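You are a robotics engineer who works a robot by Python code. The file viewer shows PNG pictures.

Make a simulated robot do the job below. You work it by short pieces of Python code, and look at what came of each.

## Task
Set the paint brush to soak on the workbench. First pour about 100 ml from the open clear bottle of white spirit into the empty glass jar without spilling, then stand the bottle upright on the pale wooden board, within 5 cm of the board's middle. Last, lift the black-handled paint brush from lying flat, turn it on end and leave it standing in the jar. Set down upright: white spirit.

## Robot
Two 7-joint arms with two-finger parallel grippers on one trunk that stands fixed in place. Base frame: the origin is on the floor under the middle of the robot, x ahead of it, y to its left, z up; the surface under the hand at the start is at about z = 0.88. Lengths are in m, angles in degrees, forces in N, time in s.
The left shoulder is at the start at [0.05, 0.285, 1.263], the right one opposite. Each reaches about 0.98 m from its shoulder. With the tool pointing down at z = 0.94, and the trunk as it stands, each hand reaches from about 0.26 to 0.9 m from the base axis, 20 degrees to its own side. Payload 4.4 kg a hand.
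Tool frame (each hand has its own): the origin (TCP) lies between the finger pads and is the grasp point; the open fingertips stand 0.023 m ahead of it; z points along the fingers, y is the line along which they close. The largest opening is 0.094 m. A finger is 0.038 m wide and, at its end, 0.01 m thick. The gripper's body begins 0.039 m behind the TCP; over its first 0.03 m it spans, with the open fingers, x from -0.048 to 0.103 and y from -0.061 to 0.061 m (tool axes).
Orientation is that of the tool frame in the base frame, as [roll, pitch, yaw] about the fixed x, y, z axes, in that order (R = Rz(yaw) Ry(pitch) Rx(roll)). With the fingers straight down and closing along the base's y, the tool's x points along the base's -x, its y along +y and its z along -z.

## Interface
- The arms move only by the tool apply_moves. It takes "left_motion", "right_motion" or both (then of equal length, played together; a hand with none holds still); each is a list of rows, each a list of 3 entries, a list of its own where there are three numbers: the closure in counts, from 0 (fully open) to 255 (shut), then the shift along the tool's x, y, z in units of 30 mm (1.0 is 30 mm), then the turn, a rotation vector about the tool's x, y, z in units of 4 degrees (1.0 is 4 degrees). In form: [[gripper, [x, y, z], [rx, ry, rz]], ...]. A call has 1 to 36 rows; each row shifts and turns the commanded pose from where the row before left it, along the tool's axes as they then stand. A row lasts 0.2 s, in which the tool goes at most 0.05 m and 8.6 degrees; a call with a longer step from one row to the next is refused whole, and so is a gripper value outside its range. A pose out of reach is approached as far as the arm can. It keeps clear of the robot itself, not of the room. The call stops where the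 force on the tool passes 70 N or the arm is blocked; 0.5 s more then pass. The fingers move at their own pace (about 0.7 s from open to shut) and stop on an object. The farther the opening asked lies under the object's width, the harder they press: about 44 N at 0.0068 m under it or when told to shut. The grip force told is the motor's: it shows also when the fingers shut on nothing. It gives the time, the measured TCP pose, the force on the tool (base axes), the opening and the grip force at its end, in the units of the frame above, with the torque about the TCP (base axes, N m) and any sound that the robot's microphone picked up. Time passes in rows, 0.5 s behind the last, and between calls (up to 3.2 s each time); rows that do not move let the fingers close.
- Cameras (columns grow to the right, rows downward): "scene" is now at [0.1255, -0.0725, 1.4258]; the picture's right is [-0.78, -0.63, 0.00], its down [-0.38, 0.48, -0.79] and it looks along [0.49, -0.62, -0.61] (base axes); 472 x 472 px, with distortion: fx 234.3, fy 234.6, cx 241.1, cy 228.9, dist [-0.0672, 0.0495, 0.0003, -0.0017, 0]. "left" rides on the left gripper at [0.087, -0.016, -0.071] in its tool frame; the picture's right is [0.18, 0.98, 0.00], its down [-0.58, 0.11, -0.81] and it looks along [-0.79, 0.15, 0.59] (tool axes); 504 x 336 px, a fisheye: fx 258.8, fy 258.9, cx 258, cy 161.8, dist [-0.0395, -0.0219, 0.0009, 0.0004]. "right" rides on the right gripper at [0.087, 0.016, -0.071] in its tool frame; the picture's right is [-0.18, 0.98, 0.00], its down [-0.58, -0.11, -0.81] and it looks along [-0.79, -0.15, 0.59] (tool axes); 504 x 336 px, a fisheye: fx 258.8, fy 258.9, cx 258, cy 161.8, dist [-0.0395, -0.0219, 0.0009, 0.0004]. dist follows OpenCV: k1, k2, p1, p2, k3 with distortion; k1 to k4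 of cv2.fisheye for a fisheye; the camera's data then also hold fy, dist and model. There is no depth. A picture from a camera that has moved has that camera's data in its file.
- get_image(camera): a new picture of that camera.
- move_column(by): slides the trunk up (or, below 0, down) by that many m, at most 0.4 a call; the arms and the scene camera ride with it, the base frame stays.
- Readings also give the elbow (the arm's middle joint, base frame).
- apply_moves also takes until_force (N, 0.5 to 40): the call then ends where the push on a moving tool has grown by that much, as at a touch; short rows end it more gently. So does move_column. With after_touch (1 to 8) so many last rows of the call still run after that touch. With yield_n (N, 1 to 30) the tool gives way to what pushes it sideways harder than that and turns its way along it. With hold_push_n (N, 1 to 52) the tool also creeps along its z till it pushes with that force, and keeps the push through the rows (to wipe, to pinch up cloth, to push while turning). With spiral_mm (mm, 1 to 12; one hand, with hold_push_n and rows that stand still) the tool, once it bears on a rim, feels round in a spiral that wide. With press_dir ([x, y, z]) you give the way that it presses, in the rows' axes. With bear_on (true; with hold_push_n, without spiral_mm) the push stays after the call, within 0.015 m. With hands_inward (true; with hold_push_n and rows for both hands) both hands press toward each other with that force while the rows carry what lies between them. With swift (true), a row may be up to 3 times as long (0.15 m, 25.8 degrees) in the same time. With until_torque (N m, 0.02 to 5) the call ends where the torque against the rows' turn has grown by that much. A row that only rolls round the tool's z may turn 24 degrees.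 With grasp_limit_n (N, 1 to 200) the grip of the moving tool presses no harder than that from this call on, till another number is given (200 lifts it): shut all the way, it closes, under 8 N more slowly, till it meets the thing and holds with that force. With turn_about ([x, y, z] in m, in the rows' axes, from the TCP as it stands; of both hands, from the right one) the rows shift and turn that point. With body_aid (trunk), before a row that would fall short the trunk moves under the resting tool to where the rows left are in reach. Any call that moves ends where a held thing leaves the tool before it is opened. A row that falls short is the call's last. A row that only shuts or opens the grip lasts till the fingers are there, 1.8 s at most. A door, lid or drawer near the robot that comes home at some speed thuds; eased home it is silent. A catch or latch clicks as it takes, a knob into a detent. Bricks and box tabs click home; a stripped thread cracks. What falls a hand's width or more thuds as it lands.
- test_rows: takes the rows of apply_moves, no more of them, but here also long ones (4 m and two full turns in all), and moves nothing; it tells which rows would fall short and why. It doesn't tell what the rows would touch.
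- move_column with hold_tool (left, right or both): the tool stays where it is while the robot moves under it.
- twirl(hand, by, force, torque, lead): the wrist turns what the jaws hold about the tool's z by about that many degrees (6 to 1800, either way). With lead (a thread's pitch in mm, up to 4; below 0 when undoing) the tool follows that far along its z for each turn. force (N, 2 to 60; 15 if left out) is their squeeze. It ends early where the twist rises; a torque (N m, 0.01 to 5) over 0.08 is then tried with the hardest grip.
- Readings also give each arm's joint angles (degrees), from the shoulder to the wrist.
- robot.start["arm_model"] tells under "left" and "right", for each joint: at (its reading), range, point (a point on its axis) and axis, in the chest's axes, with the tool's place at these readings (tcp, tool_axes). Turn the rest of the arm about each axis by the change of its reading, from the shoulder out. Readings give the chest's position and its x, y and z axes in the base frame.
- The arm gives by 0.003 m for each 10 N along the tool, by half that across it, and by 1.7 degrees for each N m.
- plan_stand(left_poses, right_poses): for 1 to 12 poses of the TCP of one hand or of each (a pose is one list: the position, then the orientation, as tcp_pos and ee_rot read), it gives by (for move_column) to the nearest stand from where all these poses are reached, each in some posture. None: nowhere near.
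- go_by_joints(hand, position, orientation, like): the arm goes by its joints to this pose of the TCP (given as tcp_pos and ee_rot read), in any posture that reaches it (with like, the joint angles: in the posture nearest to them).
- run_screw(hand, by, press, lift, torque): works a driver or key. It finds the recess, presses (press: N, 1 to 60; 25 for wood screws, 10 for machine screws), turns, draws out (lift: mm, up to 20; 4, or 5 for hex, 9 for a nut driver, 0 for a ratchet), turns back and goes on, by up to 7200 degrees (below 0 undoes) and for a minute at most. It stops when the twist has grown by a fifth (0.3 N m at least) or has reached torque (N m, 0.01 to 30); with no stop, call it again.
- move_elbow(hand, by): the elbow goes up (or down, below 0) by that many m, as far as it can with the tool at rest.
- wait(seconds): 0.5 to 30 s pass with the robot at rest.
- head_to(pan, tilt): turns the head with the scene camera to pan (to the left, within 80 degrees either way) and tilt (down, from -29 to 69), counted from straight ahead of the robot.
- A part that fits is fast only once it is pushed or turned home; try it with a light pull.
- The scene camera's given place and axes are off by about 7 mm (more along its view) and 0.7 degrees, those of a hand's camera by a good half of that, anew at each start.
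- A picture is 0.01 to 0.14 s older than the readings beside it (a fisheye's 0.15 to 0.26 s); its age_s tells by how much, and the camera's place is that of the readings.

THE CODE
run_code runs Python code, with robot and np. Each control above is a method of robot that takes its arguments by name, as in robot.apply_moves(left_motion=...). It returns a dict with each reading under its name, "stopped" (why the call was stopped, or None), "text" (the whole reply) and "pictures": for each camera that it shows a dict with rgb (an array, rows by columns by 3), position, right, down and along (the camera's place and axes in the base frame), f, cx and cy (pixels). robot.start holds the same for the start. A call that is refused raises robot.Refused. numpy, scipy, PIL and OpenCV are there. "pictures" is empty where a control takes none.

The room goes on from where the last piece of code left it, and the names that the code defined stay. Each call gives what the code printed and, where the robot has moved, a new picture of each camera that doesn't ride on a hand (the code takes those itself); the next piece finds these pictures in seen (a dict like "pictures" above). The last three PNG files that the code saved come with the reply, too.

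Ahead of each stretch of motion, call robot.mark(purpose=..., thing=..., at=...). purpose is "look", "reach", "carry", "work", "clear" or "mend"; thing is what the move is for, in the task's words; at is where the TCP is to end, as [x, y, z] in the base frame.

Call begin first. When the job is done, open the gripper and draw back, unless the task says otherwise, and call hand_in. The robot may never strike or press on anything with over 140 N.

Request:
begin()

```text
The code runs in /workdir/runs/start0.
time_s: 0.0
left_tcp_pos: [0.5066, -0.0693, 1.3075]
left_ee_rot: [180.0, 0.1, 180.0]
left_contact_force: [0.2, -0.4, -1.1]
left_torque: [-0.01, 0.0, 0.04]
left_grip_width: 0.0937
left_grasp_force: 0.2
left_joint angles: [100.5, 5.9, -73.6, 89.0, -79.4, 107.4, -93.8]
left_elbow: [0.461, 0.3095, 1.3482]
right_tcp_pos: [0.3401, -0.4823, 1.2091]
right_ee_rot: [180.0, 0.0, -180.0]
right_contact_force: [0.1, 0.0, -0.2]
right_torque: [0.02, 0.01, 0.01]
right_grip_width: 0.0939
right_grasp_force: 0.0
right_joint angles: [19.7, 125.0, -19.3, 132.5, 117.7, -71.4, 25.9]
right_elbow: [-0.01, -0.6364, 1.4906]
trunk travel left (down, up): [-0.343, 0.221]
chest position: [-0.0002, 0.0007, 1.2635]
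chest axes: [[1.0, 0.0, 0.0], [0.0, 1.0, 0.0], [0.0, 0.0, 1.0]]
head pan, tilt: [-51.3, 37.9]
at 0 s; pictures: scene
```

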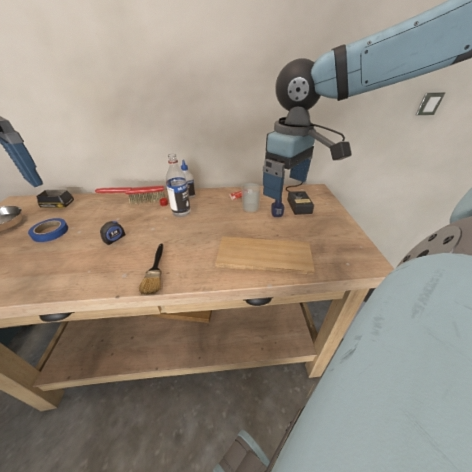

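```python
import cv2, PIL.Image as Image
print(robot.start.keys())
print(robot.start['arm_model'])
def save(p,name,scale=2,box=None):
    im=Image.fromarray(p['rgb'])
    if box: im=im.crop(box)
    im=im.resize((im.width*scale,im.height*scale),Image.BICUBIC); im.save(name)
P0={}
for c in ['scene','left','right']:
    r=robot.get_image(camera=c); p=r['pictures'][c]; P0[c]=p
    print({k:v for k,v in p.items() if k!='rgb'})
save(P0['scene'],'s.png',3); save(P0['left'],'l.png'); save(P0['right'],'r.png')
```

```text
dict_keys(['stopped', 'text', 'time_s', 'left_tcp_pos', 'left_ee_rot', 'left_contact_force', 'left_torque', 'left_grip_width', 'left_grasp_force', 'left_joint angles', 'left_elbow', 'right_tcp_pos', 'right_ee_rot', 'right_contact_force', 'right_torque', 'right_grip_width', 'right_grasp_force', 'right_joint angles', 'right_elbow', 'trunk travel left (down, up)', 'chest position', 'chest axes', 'head pan, tilt', 'pictures', 'arm_model'])
{'left': {'at': [100.52, 5.92, -73.6, 88.97, -79.35, 107.38, -93.78], 'range': [[-66.0, 170.0], [-23.0, 147.0], [-147.0, 147.0], [2.0, 144.0], [-164.0, 164.0], [-115.0, 115.0], [-172.0, 172.0]], 'point': [[0.05, 0.2094, 0.0], [0.05, 0.285, 0.0], [0.1732, 0.298, 0.0229], [0.4616, 0.3092, 0.0822], [0.4893, 0.1898, 0.124], [0.5065, -0.0692, 0.2053], [0.5065, -0.0692, 0.1503]], 'axis': [[0.0, -1.0, 0.0], [-0.1826, 0.0, 0.9832], [-0.9779, -0.1032, -0.1816], [0.2038, -0.2808, -0.9379], [-0.0633, 0.9522, -0.2988], [0.9978, 0.0663, 0.0], [0.0, 0.0001, 1.0]], 'slides': [False, False, False, False, False, False, False], 'tcp': [0.5065, -0.0692, 0.0433], 'tool_axes': [[-1.0, -0.0003, 0.0], [-0.0003, 1.0, -0.0001], [0.0, -0.0001, -1.0]]}, 'right': {'at': [19.67, 124.98, -19.34, 132.53, 117.66, -71.38, 25.89], 'range': [[-66.0, 170.0], [-23.0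, 147.0], [-147.0, 147.0], [2.0, 144.0], [-164.0, 164.0], [-115.0, 115.0], [-172.0, 172.0]], 'point': [[0.05, -0.2094, 0.0], [0.05, -0.285, 0.0], [0.0257, -0.3882, 0.068], [-0.0115, -0.6329, 0.228], [0.1081, -0.5946, 0.1959], [0.3399, -0.482, 0.1091], [0.3399, -0.482, 0.0541]], 'axis': [[0.0, -1.0, 0.0], [-0.9416, 0.0, -0.3366], [-0.193, -0.8193, 0.5399], [0.0517, 0.541, 0.8395], [0.8525, 0.414, -0.3192], [0.4368, -0.8996, -0.0002], [0.0, 0.0002, -1.0]], 'slides': [False, False, False, False, False, False, False], 'tcp': [0.3399, -0.4819, -0.0529], 'tool_axes': [[-1.0, -0.0001, 0.0], [-0.0001, 1.0, 0.0002], [0.0, 0.0002, -1.0]]}}
{'position': array([ 0.1255, -0.0725,  1.4258]), 'right': array([-0.7805, -0.6252,  0.    ]), 'down': array([-0.3837,  0.479 , -0.7895]), 'along': array([ 0.4936, -0.6162, -0.6137]), 'f': 234.3, 'cx': 241.1, 'cy': 228.9, 'fy': 234.6, 'dist': array([-0.0672,  0.0495,  0.0003, -0.0017,  0.    ]), 'model': 'radial', 'age_s': 0.014}
{'position': array([ 0.4211, -0.0852,  1.3784]), 'right': array([-1.837e-01,  9.829e-01, -4.000e-04]), 'down': array([0.5818, 0.1091, 0.806 ]), 'along': array([ 0.7924,  0.1479, -0.5918]), 'f': 258.8, 'cx': 258.0, 'cy': 161.8, 'fy': 258.9, 'dist': array([-0.0395, -0.0219,  0.0009,  0.0004]), 'model': 'fisheye', 'age_s': 0.232}
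{'position': array([ 0.2537, -0.4658,  1.2814]), 'right': array([1.839e-01, 9.829e-01, 9.000e-04]), 'down': array([ 0.5812, -0.1095,  0.8063]), 'along': array([ 0.7926, -0.1478, -0.5914]), 'f': 258.8, 'cx': 258.0, 'cy': 161.8, 'fy': 258.9, 'dist': array([-0.0395, -0.0219,  0.0009,  0.0004]), 'model': 'fisheye', 'age_s': 0.212}
at 0 s; pictures: s.png, l.png, r.png
```

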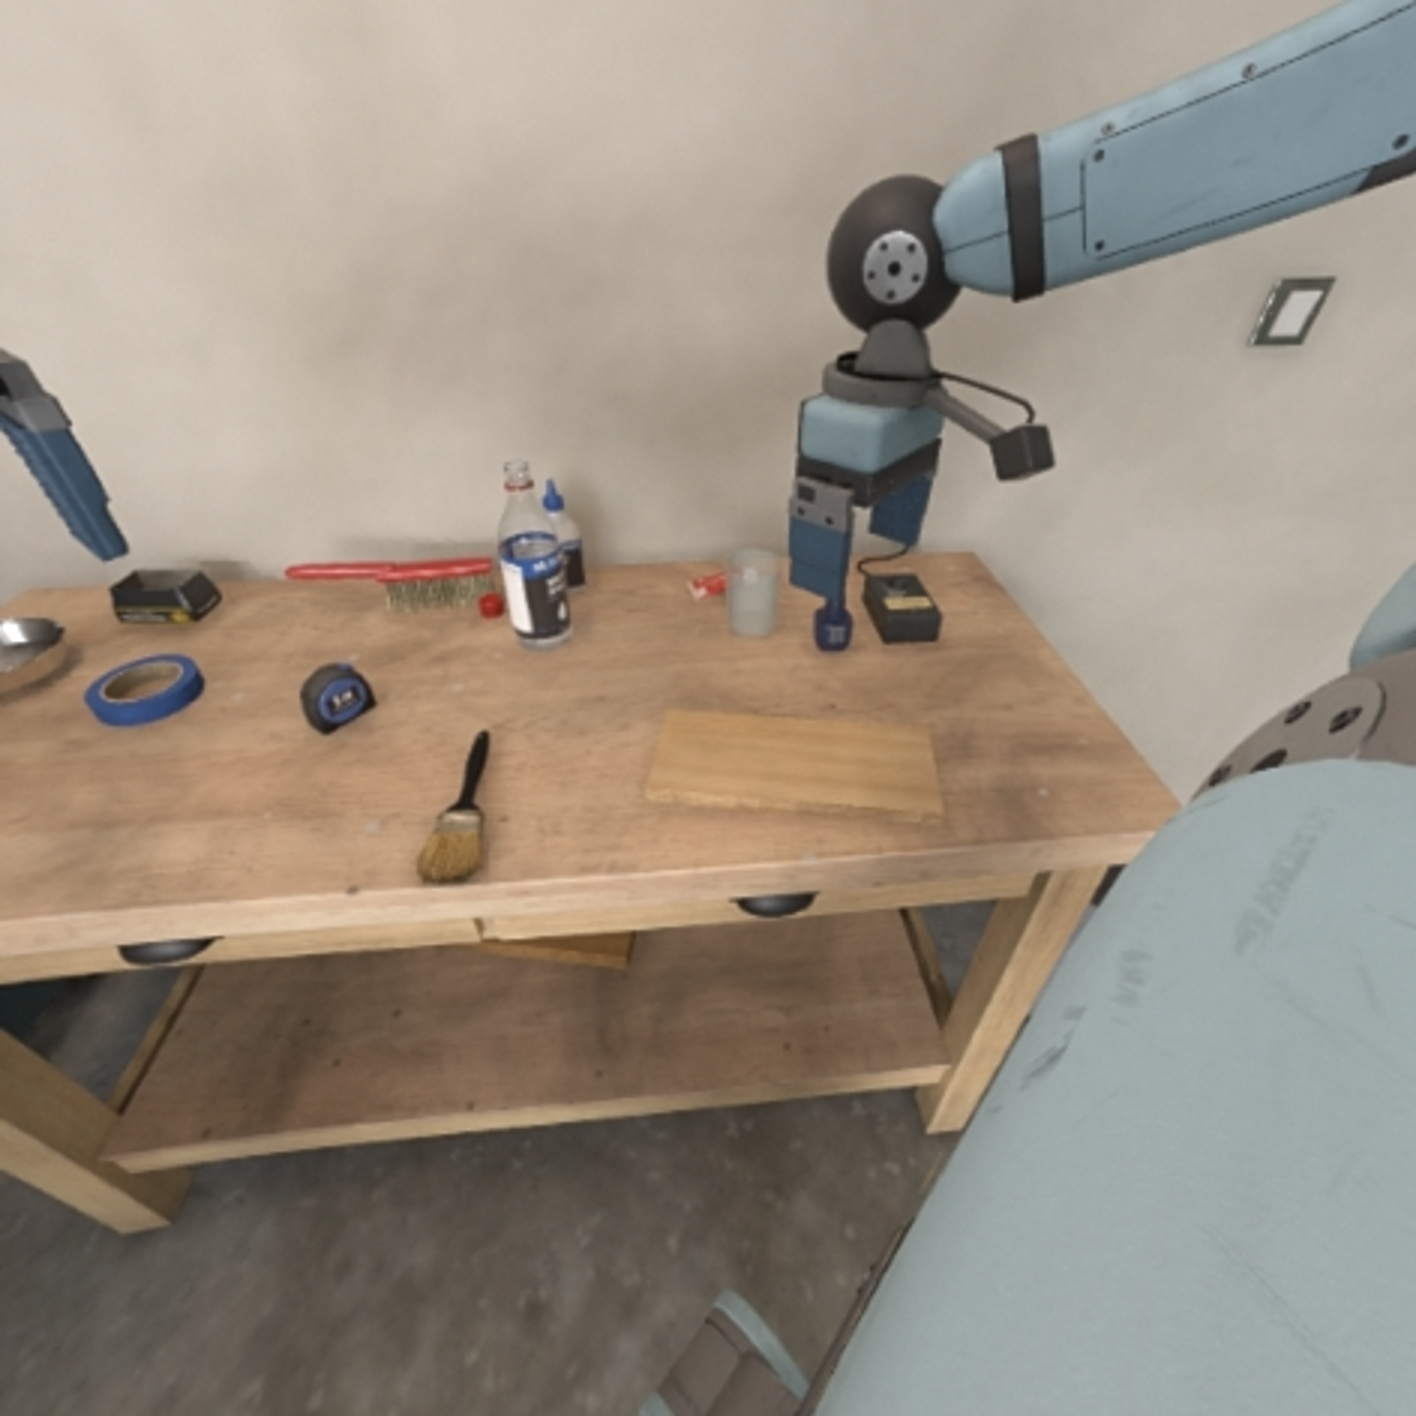

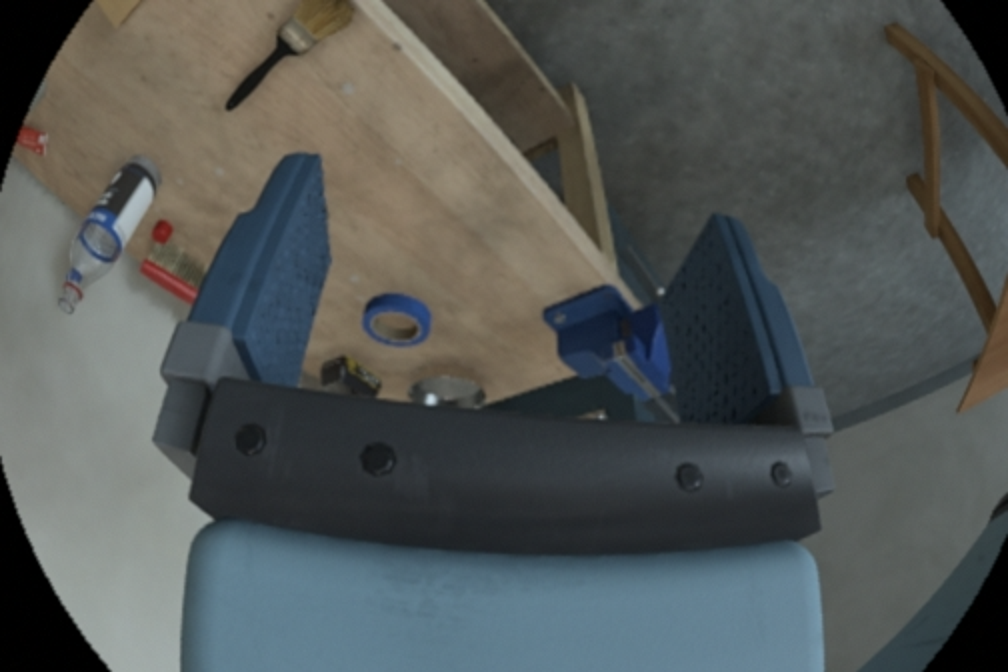

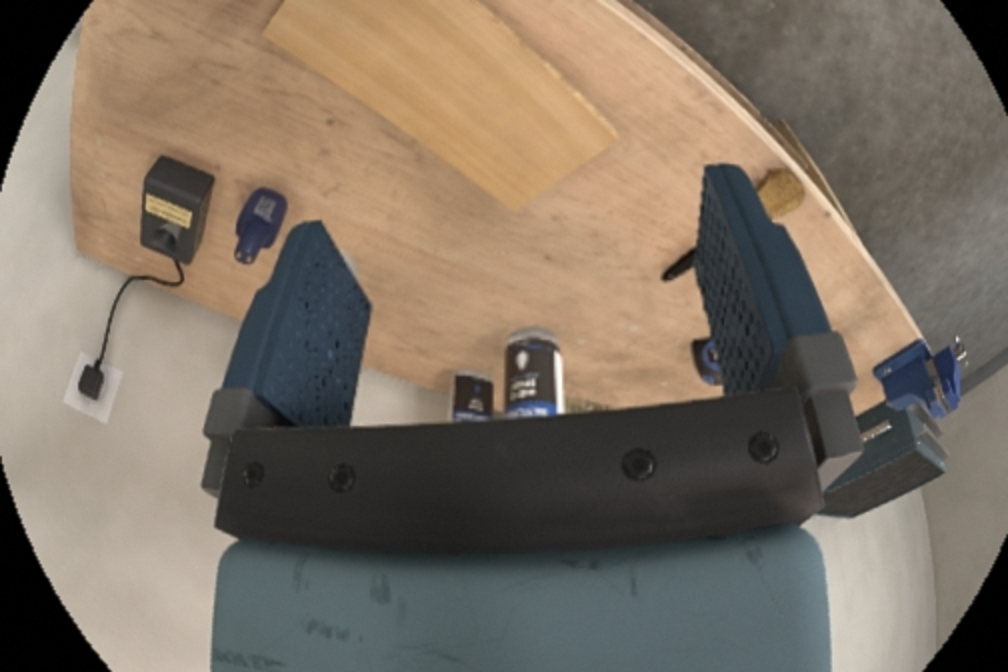

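```python
from scipy.spatial.transform import Rotation as Rot
np.set_printoptions(precision=4,suppress=True,linewidth=150)
def KK(p): return np.array([[p['f'],0,p['cx']],[0,p['fy'],p['cy']],[0,0,1.]])
def CR(p): return np.stack([p['right'],p['down'],p['along']],1)
def ray(p,u,v):
    pt=np.array([[[u,v]]],float)
    if p['model']=='fisheye': n=cv2.fisheye.undistortPoints(pt,KK(p),np.array(p['dist'],float))[0,0]
    else: n=cv2.undistortPoints(pt,KK(p),np.array(p['dist'],float))[0,0]
    d=CR(p)@np.array([n[0],n[1],1]); return d/np.linalg.norm(d)
def proj(p,X):
    X=np.atleast_2d(np.array(X,float)); Xc=(X-p['position'])@CR(p)
    if p['model']=='fisheye':
        r=np.hypot(Xc[:,0],Xc[:,1]); th=np.arctan2(r,Xc[:,2]); k=p['dist']
        td=th*(1+k[0]*th**2+k[1]*th**4+k[2]*th**6+k[3]*th**8)
        return np.stack([p['cx']+p['f']*td*Xc[:,0]/r,p['cy']+p['fy']*td*Xc[:,1]/r],1)
    return cv2.projectPoints(Xc.reshape(-1,1,3),np.zeros(3),np.zeros(3),KK(p),np.array(p['dist'],float))[0][:,0]
def onz(p,u,v,z):
    d=ray(p,u,v); return p['position']+d*(z-p['position'][2])/d[2]
def tri(obs):
    A=np.zeros((3,3));b=np.zeros(3)
    for p,u,v in obs:
        d=ray(p,u,v);M=np.eye(3)-np.outer(d,d);A+=M;b+=M@p['position']
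    X=np.linalg.solve(A,b)
    return X,[proj(p,X)[0]-[u,v] for p,u,v in obs]
from PIL import ImageDraw
def zoom(p,name,box,scale=8,pts=None,lines=None,step=10,gam=1.0):
    a=p['rgb']
    if gam!=1: a=(255*(a/255.)**gam).astype(np.uint8)
    im=Image.fromarray(a).crop(box); im=im.resize((im.width*scale,im.height*scale),Image.BICUBIC)
    d=ImageDraw.Draw(im)
    f=lambda u,v:((u-box[0]+.5)*scale,(v-box[1]+.5)*scale)
    for u in range(-(-box[0]//step)*step,box[2],step):
        x,_=f(u,0); d.line([x,0,x,8],fill='yellow'); d.text((x+2,8),str(u),fill='yellow')
    for v in range(-(-box[1]//step)*step,box[3],step):
        _,y=f(0,v); d.line([0,y,8,y],fill='yellow'); d.text((10,y-5),str(v),fill='yellow')
    if pts is not None:
        for u,v in pts:
            x,y=f(u,v); d.ellipse([x-1.5,y-1.5,x+1.5,y+1.5],fill=(0,255,0))
    if lines is not None:
        for L in lines: d.line([f(u,v) for u,v in L],fill=(0,255,0),width=1)
    im.save(name)
S=P0['scene'];L=P0['left'];Rr=P0['right']
zoom(S,'a.png',(150,145,280,230),10)
zoom(L,'b.png',(10,0,200,170),6)
zoom(S,'c.png',(120,225,330,310),7)
print('brush tip',tri([(S,161,243.5),(L,114,54),(Rr,332,138.5)]))
print('board corner',tri([(S,215,264.5),(Rr,309,68)]),tri([(S,222,236.5),(Rr,256.5,105.5),(L,57,13.5)]),tri([(S,310,241.5),(Rr,131.5,17)]))
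print('bottle mouth',tri([(S,172,155),(L,33,152)]))
print('knot',tri([(S,117,296),(L,198,23)]))
```

```text
brush tip (array([ 0.7243, -0.3741,  0.8859]), [array([0.1892, 0.3288]), array([-0.3555,  0.5734]), array([ 0.2502, -0.0556])])
board corner (array([ 0.5139, -0.4217,  0.8867]), [array([-0.8023, -0.8946]), array([-0.3858, -2.0098])]) (array([ 0.581 , -0.53  ,  0.8963]), [array([-0.4674, -0.7939]), array([-0.177, -1.634]), array([ 0.0657, -0.0034])]) (array([ 0.3275, -0.6911,  0.901 ]), [array([-2.5111, -0.8246]), array([-2.7069, -3.6747])])
bottle mouth (array([ 0.8396, -0.5613,  1.116 ]), [array([-0.1809,  1.3757]), array([-1.069 ,  1.5138])])
knot (array([ 0.6368, -0.1648,  0.8885]), [array([ 0.7925, -0.6956]), array([1.2661, 0.016 ])])
at 0 s; pictures: a.png, b.png, c.png
```

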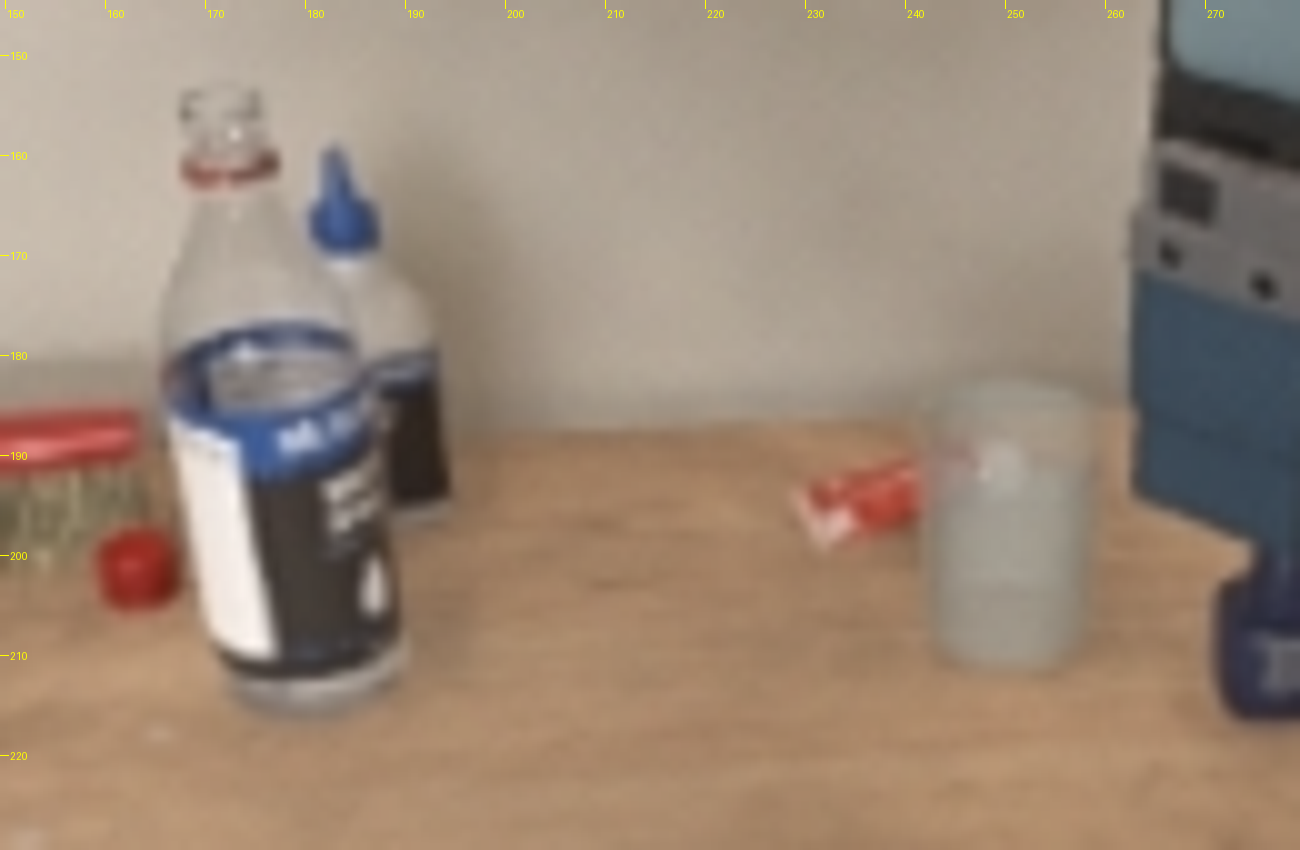

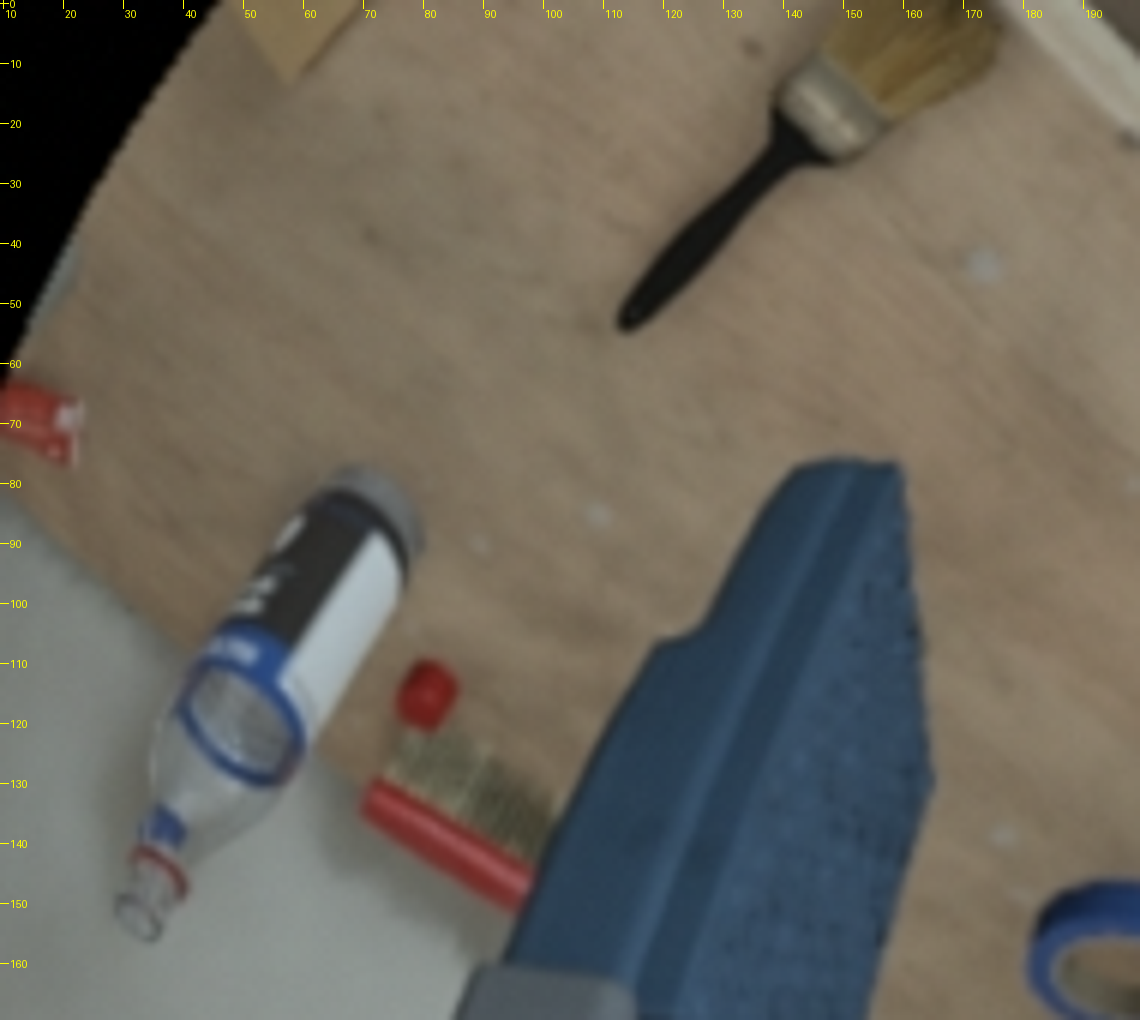

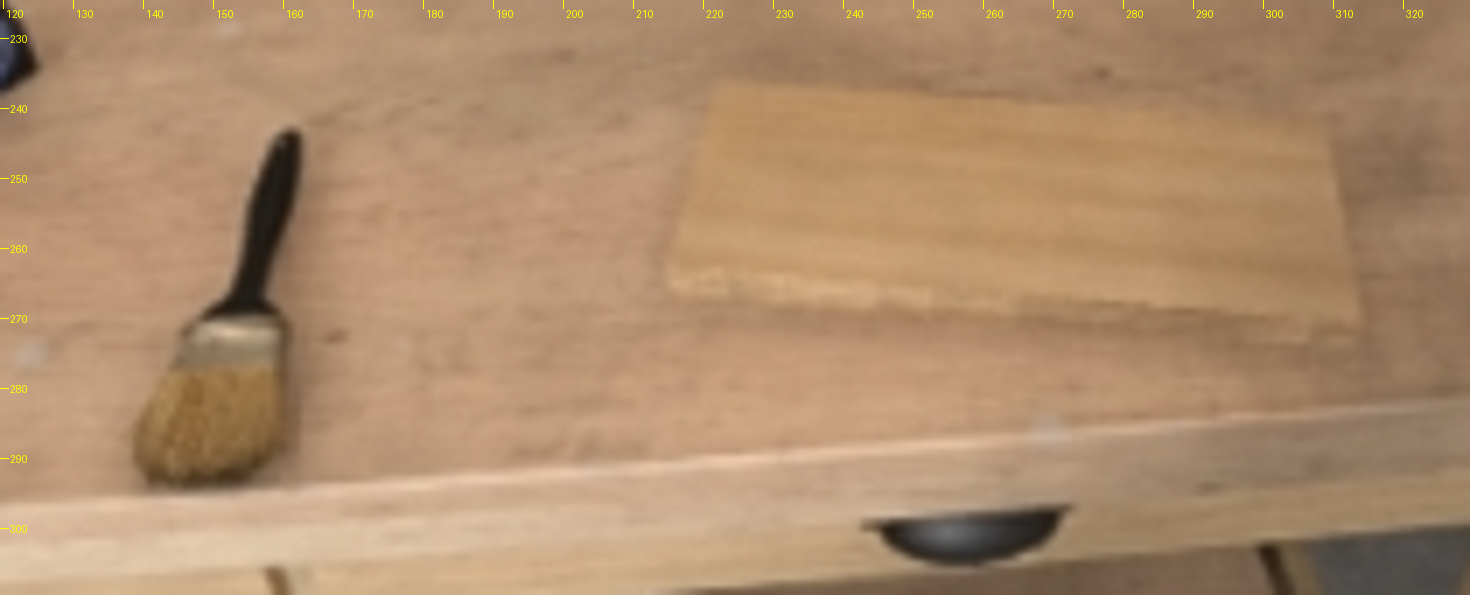

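```python
def grab(c,n=6):
    acc=0
    for i in range(n):
        p=robot.get_image(camera=c)['pictures'][c]; acc=acc+p['rgb'].astype(float)
    p=dict(p); p['rgbf']=acc/n; p['rgb']=np.clip(acc/n+.5,0,255).astype(np.uint8); return p
S=grab('scene');L=grab('left');Rr=grab('right')
def topview(p,z,xr,yr,res=0.001):
    xs=np.arange(xr[1],xr[0],-res); ys=np.arange(yr[1],yr[0],-res)
    X,Y=np.meshgrid(xs,ys,indexing='ij')
    Pn=np.stack([X.ravel(),Y.ravel(),np.full(X.size,z)],1)
    uv=proj(p,Pn).reshape(X.shape+(2,)).astype(np.float32)
    im=cv2.remap(p['rgb'],uv[...,0],uv[...,1],cv2.INTER_CUBIC)
    im=Image.fromarray(im); d=ImageDraw.Draw(im)
    st=0.1 if res>=0.0008 else 0.02
    for x in np.arange(np.ceil(xr[0]/st)*st,xr[1],st):
        for y in np.arange(np.ceil(yr[0]/st)*st,yr[1],st):
            r=(xr[1]-x)/res;c=(yr[1]-y)/res
            d.line([c-3,r,c+3,r],fill='yellow');d.line([c,r-3,c,r+3],fill='yellow')
        d.text((2,r),'x%.2f'%x,fill='yellow')
    for y in np.arange(np.ceil(yr[0]/st)*st,yr[1],st): d.text(((yr[1]-y)/res,2),'%.2f'%y,fill='yellow')
    return im
topview(S,0.88,(0,1.25),(-1.2,0.2)).save('a.png')
topview(Rr,0.88,(0,1.25),(-1.2,0.2)).save('b.png')
topview(L,0.88,(0,1.25),(-1.2,0.2)).save('c.png')
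print(onz(S,250.3,207.3,.88),onz(S,181,210.5,.88))
```

```text
[ 0.6282 -0.7636  0.88  ] [ 0.8427 -0.5604  0.88  ]
at 0 s; pictures: a.png, b.png, c.png
```

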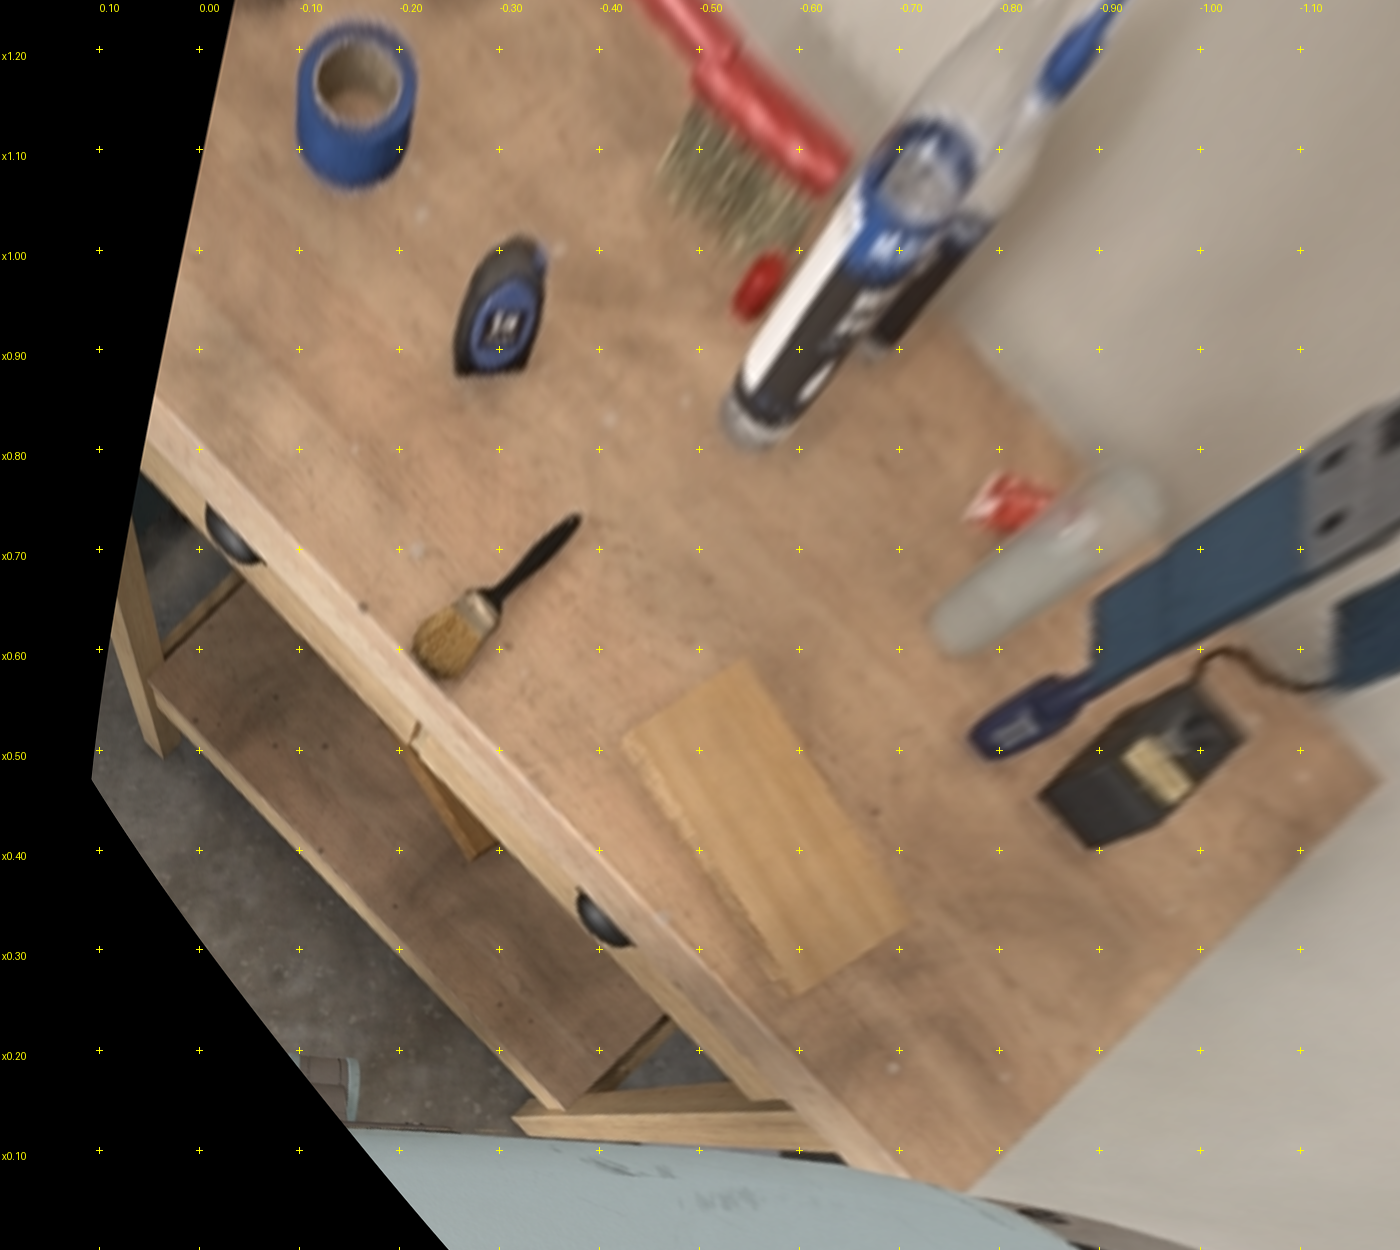

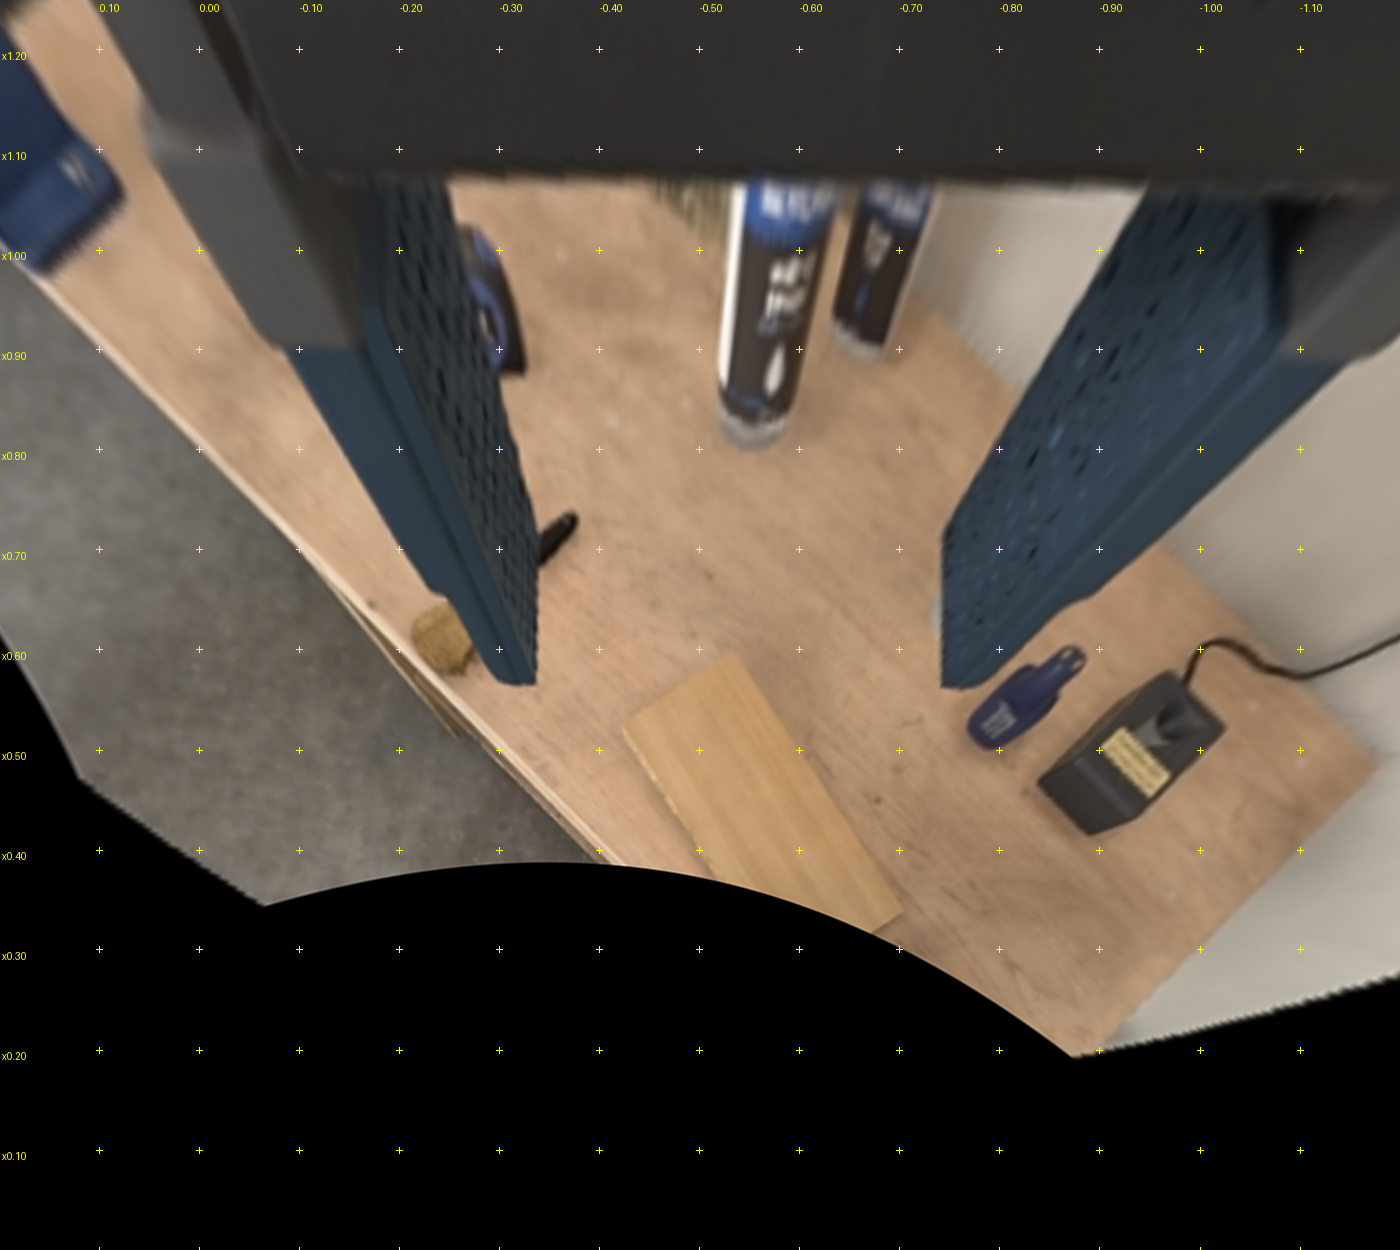

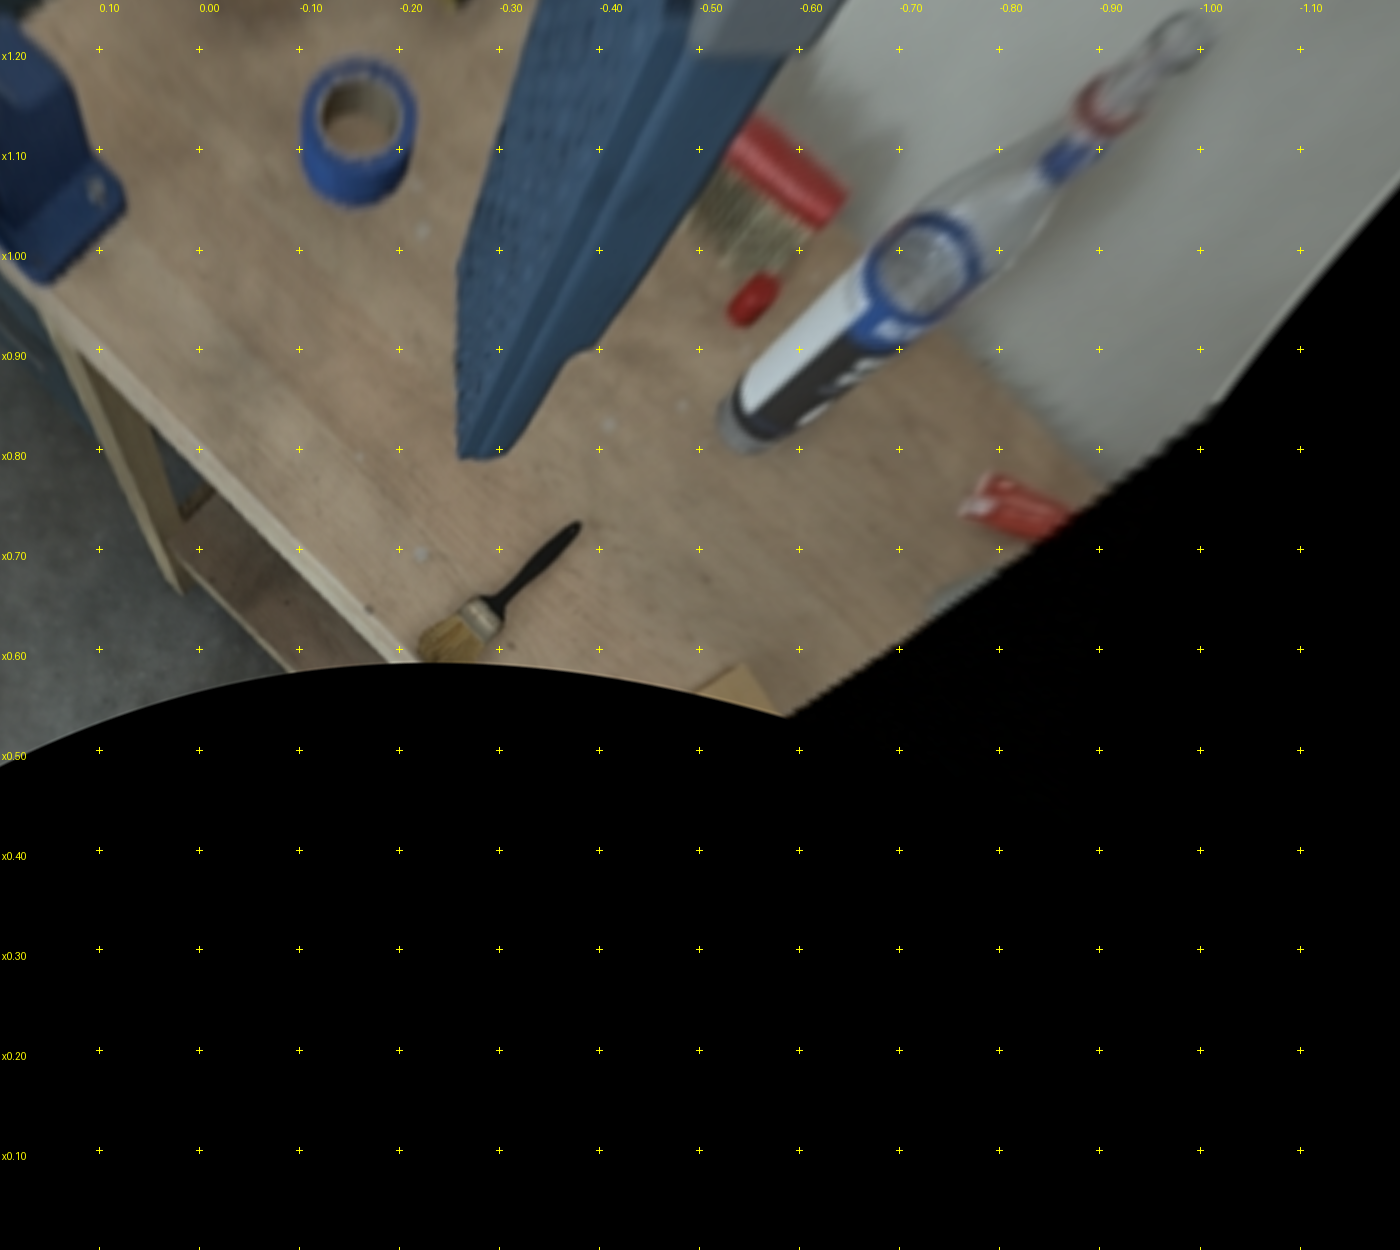

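```python
from scipy.optimize import least_squares
S['cam']='scene';L['cam']='left';Rr['cam']='right'
def tv2uv(p,c,r): return proj(p,[1.25-r*.001,0.2-c*.001,0.88])[0]
F={'A':[(S,364,607),(Rr,372,603),(L,370,609)],'B':[(S,610,418),(Rr,612,421),(L,608,424)],'C':[(S,685,401),(Rr,686,403),(L,682,406)],
'D':[(S,874,812),(Rr,877,800)],'E':[(S,418,550),(L,421,553)],'F':[(S,422,212),(L,423,231)],'G':[(S,559,249),(Rr,561,256)],'H':[(S,1302,776),(Rr,1301,763)],
'I':[(S,1253,719),(Rr,1253,706)],'J':[(Rr,709,577),(L,706,579)],'K':[(S,507,645),(L,511,646)]}
OBS={k:[(p,)+tuple(tv2uv(p,c,r)) for p,c,r in v] for k,v in F.items()}
COR={c:np.zeros(6) for c in['scene','left','right']}
def cor(p,C=None):
    c=(C or COR)[p['cam']]; q=dict(p); R=CR(p); q['position']=p['position']+R@c[:3]
    R2=R@Rot.from_rotvec(c[3:]).as_matrix(); q['right'],q['down'],q['along']=R2.T; return q
def BA():
    global COR,ZT,PTS
    ks=list(OBS); x0=np.concatenate([np.zeros(18),[0.88]]+[onz(*OBS[k][0],0.88)[:2] for k in ks])
    def un(x): return {'scene':x[:6],'left':x[6:12],'right':x[12:18]}
    def res(x):
        C=un(x); r=[x[:3]/np.array([.004,.004,.007]),x[3:6]/np.radians(.5),x[6:9]/.003,x[9:12]/np.radians(.3),x[12:15]/.003,x[15:18]/np.radians(.3),[(x[18]-.88)/.005]]
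        for i,k in enumerate(ks):
            X=[x[19+2*i],x[20+2*i],x[18]]
            for p,u,v in OBS[k]: r.append((proj(cor(p,C),X)[0]-[u,v])/0.4)
        return np.concatenate(r)
    s=least_squares(res,x0,x_scale=0.01); COR=un(s.x); ZT=s.x[18]
    PTS={k:np.array([s.x[19+2*i],s.x[20+2*i],ZT]) for i,k in enumerate(ks)}
    cov=np.linalg.inv(s.jac.T@s.jac)
    for c in COR: print(c,COR[c][:3],np.degrees(COR[c][3:]))
    print('ZT',ZT,np.sqrt(cov[18,18]),'rms px',0.4*np.sqrt(np.mean(s.fun[19:]**2)),'max',0.4*np.abs(s.fun[19:]).max(), 'sd pts',np.sqrt(np.diag(cov))[19:25])
    return s
s=BA()
Sc,Lc,Rc=cor(S),cor(L),cor(Rr)
print('mouth',tri([(Sc,171.5,154.8),(Lc,32.6,152.2)]))
print('ring',tri([(Sc,172.4,160.9),(Lc,36,145.3)]))
print('label top',tri([(Sc,176.3,181.7),(Lc,49.6,119.4)]))
r=robot.get_image(camera='scene'); print(r.keys(), r['text'])
zoom(S,'a.png',(155,145,205,225),16,step=5);zoom(L,'b.png',(15,70,95,165),13,step=5,gam=.8);zoom(S,'c.png',(225,172,275,222),22,step=5)
```

```text
scene [-0.0037 -0.0018  0.0139] [ 0.0364 -0.0205 -0.629 ]
left [ 0.0004  0.0012 -0.0005] [-0.2255 -0.0201  0.0614]
right [-0.0004 -0.0016 -0.0031] [-0.0528  0.0305 -0.1458]
ZT 0.8770509734530192 0.003791506269372133 rms px 0.12898180878680354 max 0.3061834899994835 sd pts [0.004  0.0028 0.0056 0.0034 0.0058 0.0038]
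mouth (array([ 0.8321, -0.5514,  1.1205]), [array([-0.0422,  0.3077]), array([-0.2241,  0.3634])])
ring (array([ 0.8324, -0.5513,  1.0987]), [array([-0.0261,  0.1304]), array([-0.0989,  0.1677])])
label top (array([ 0.8303, -0.5506,  1.0164]), [array([-0.1332,  0.4514]), array([-0.4514,  0.4637])])
dict_keys(['stopped', 'text', 'taken', 'pictures']) taken
at 0 s; pictures: a.png, b.png, c.png
```

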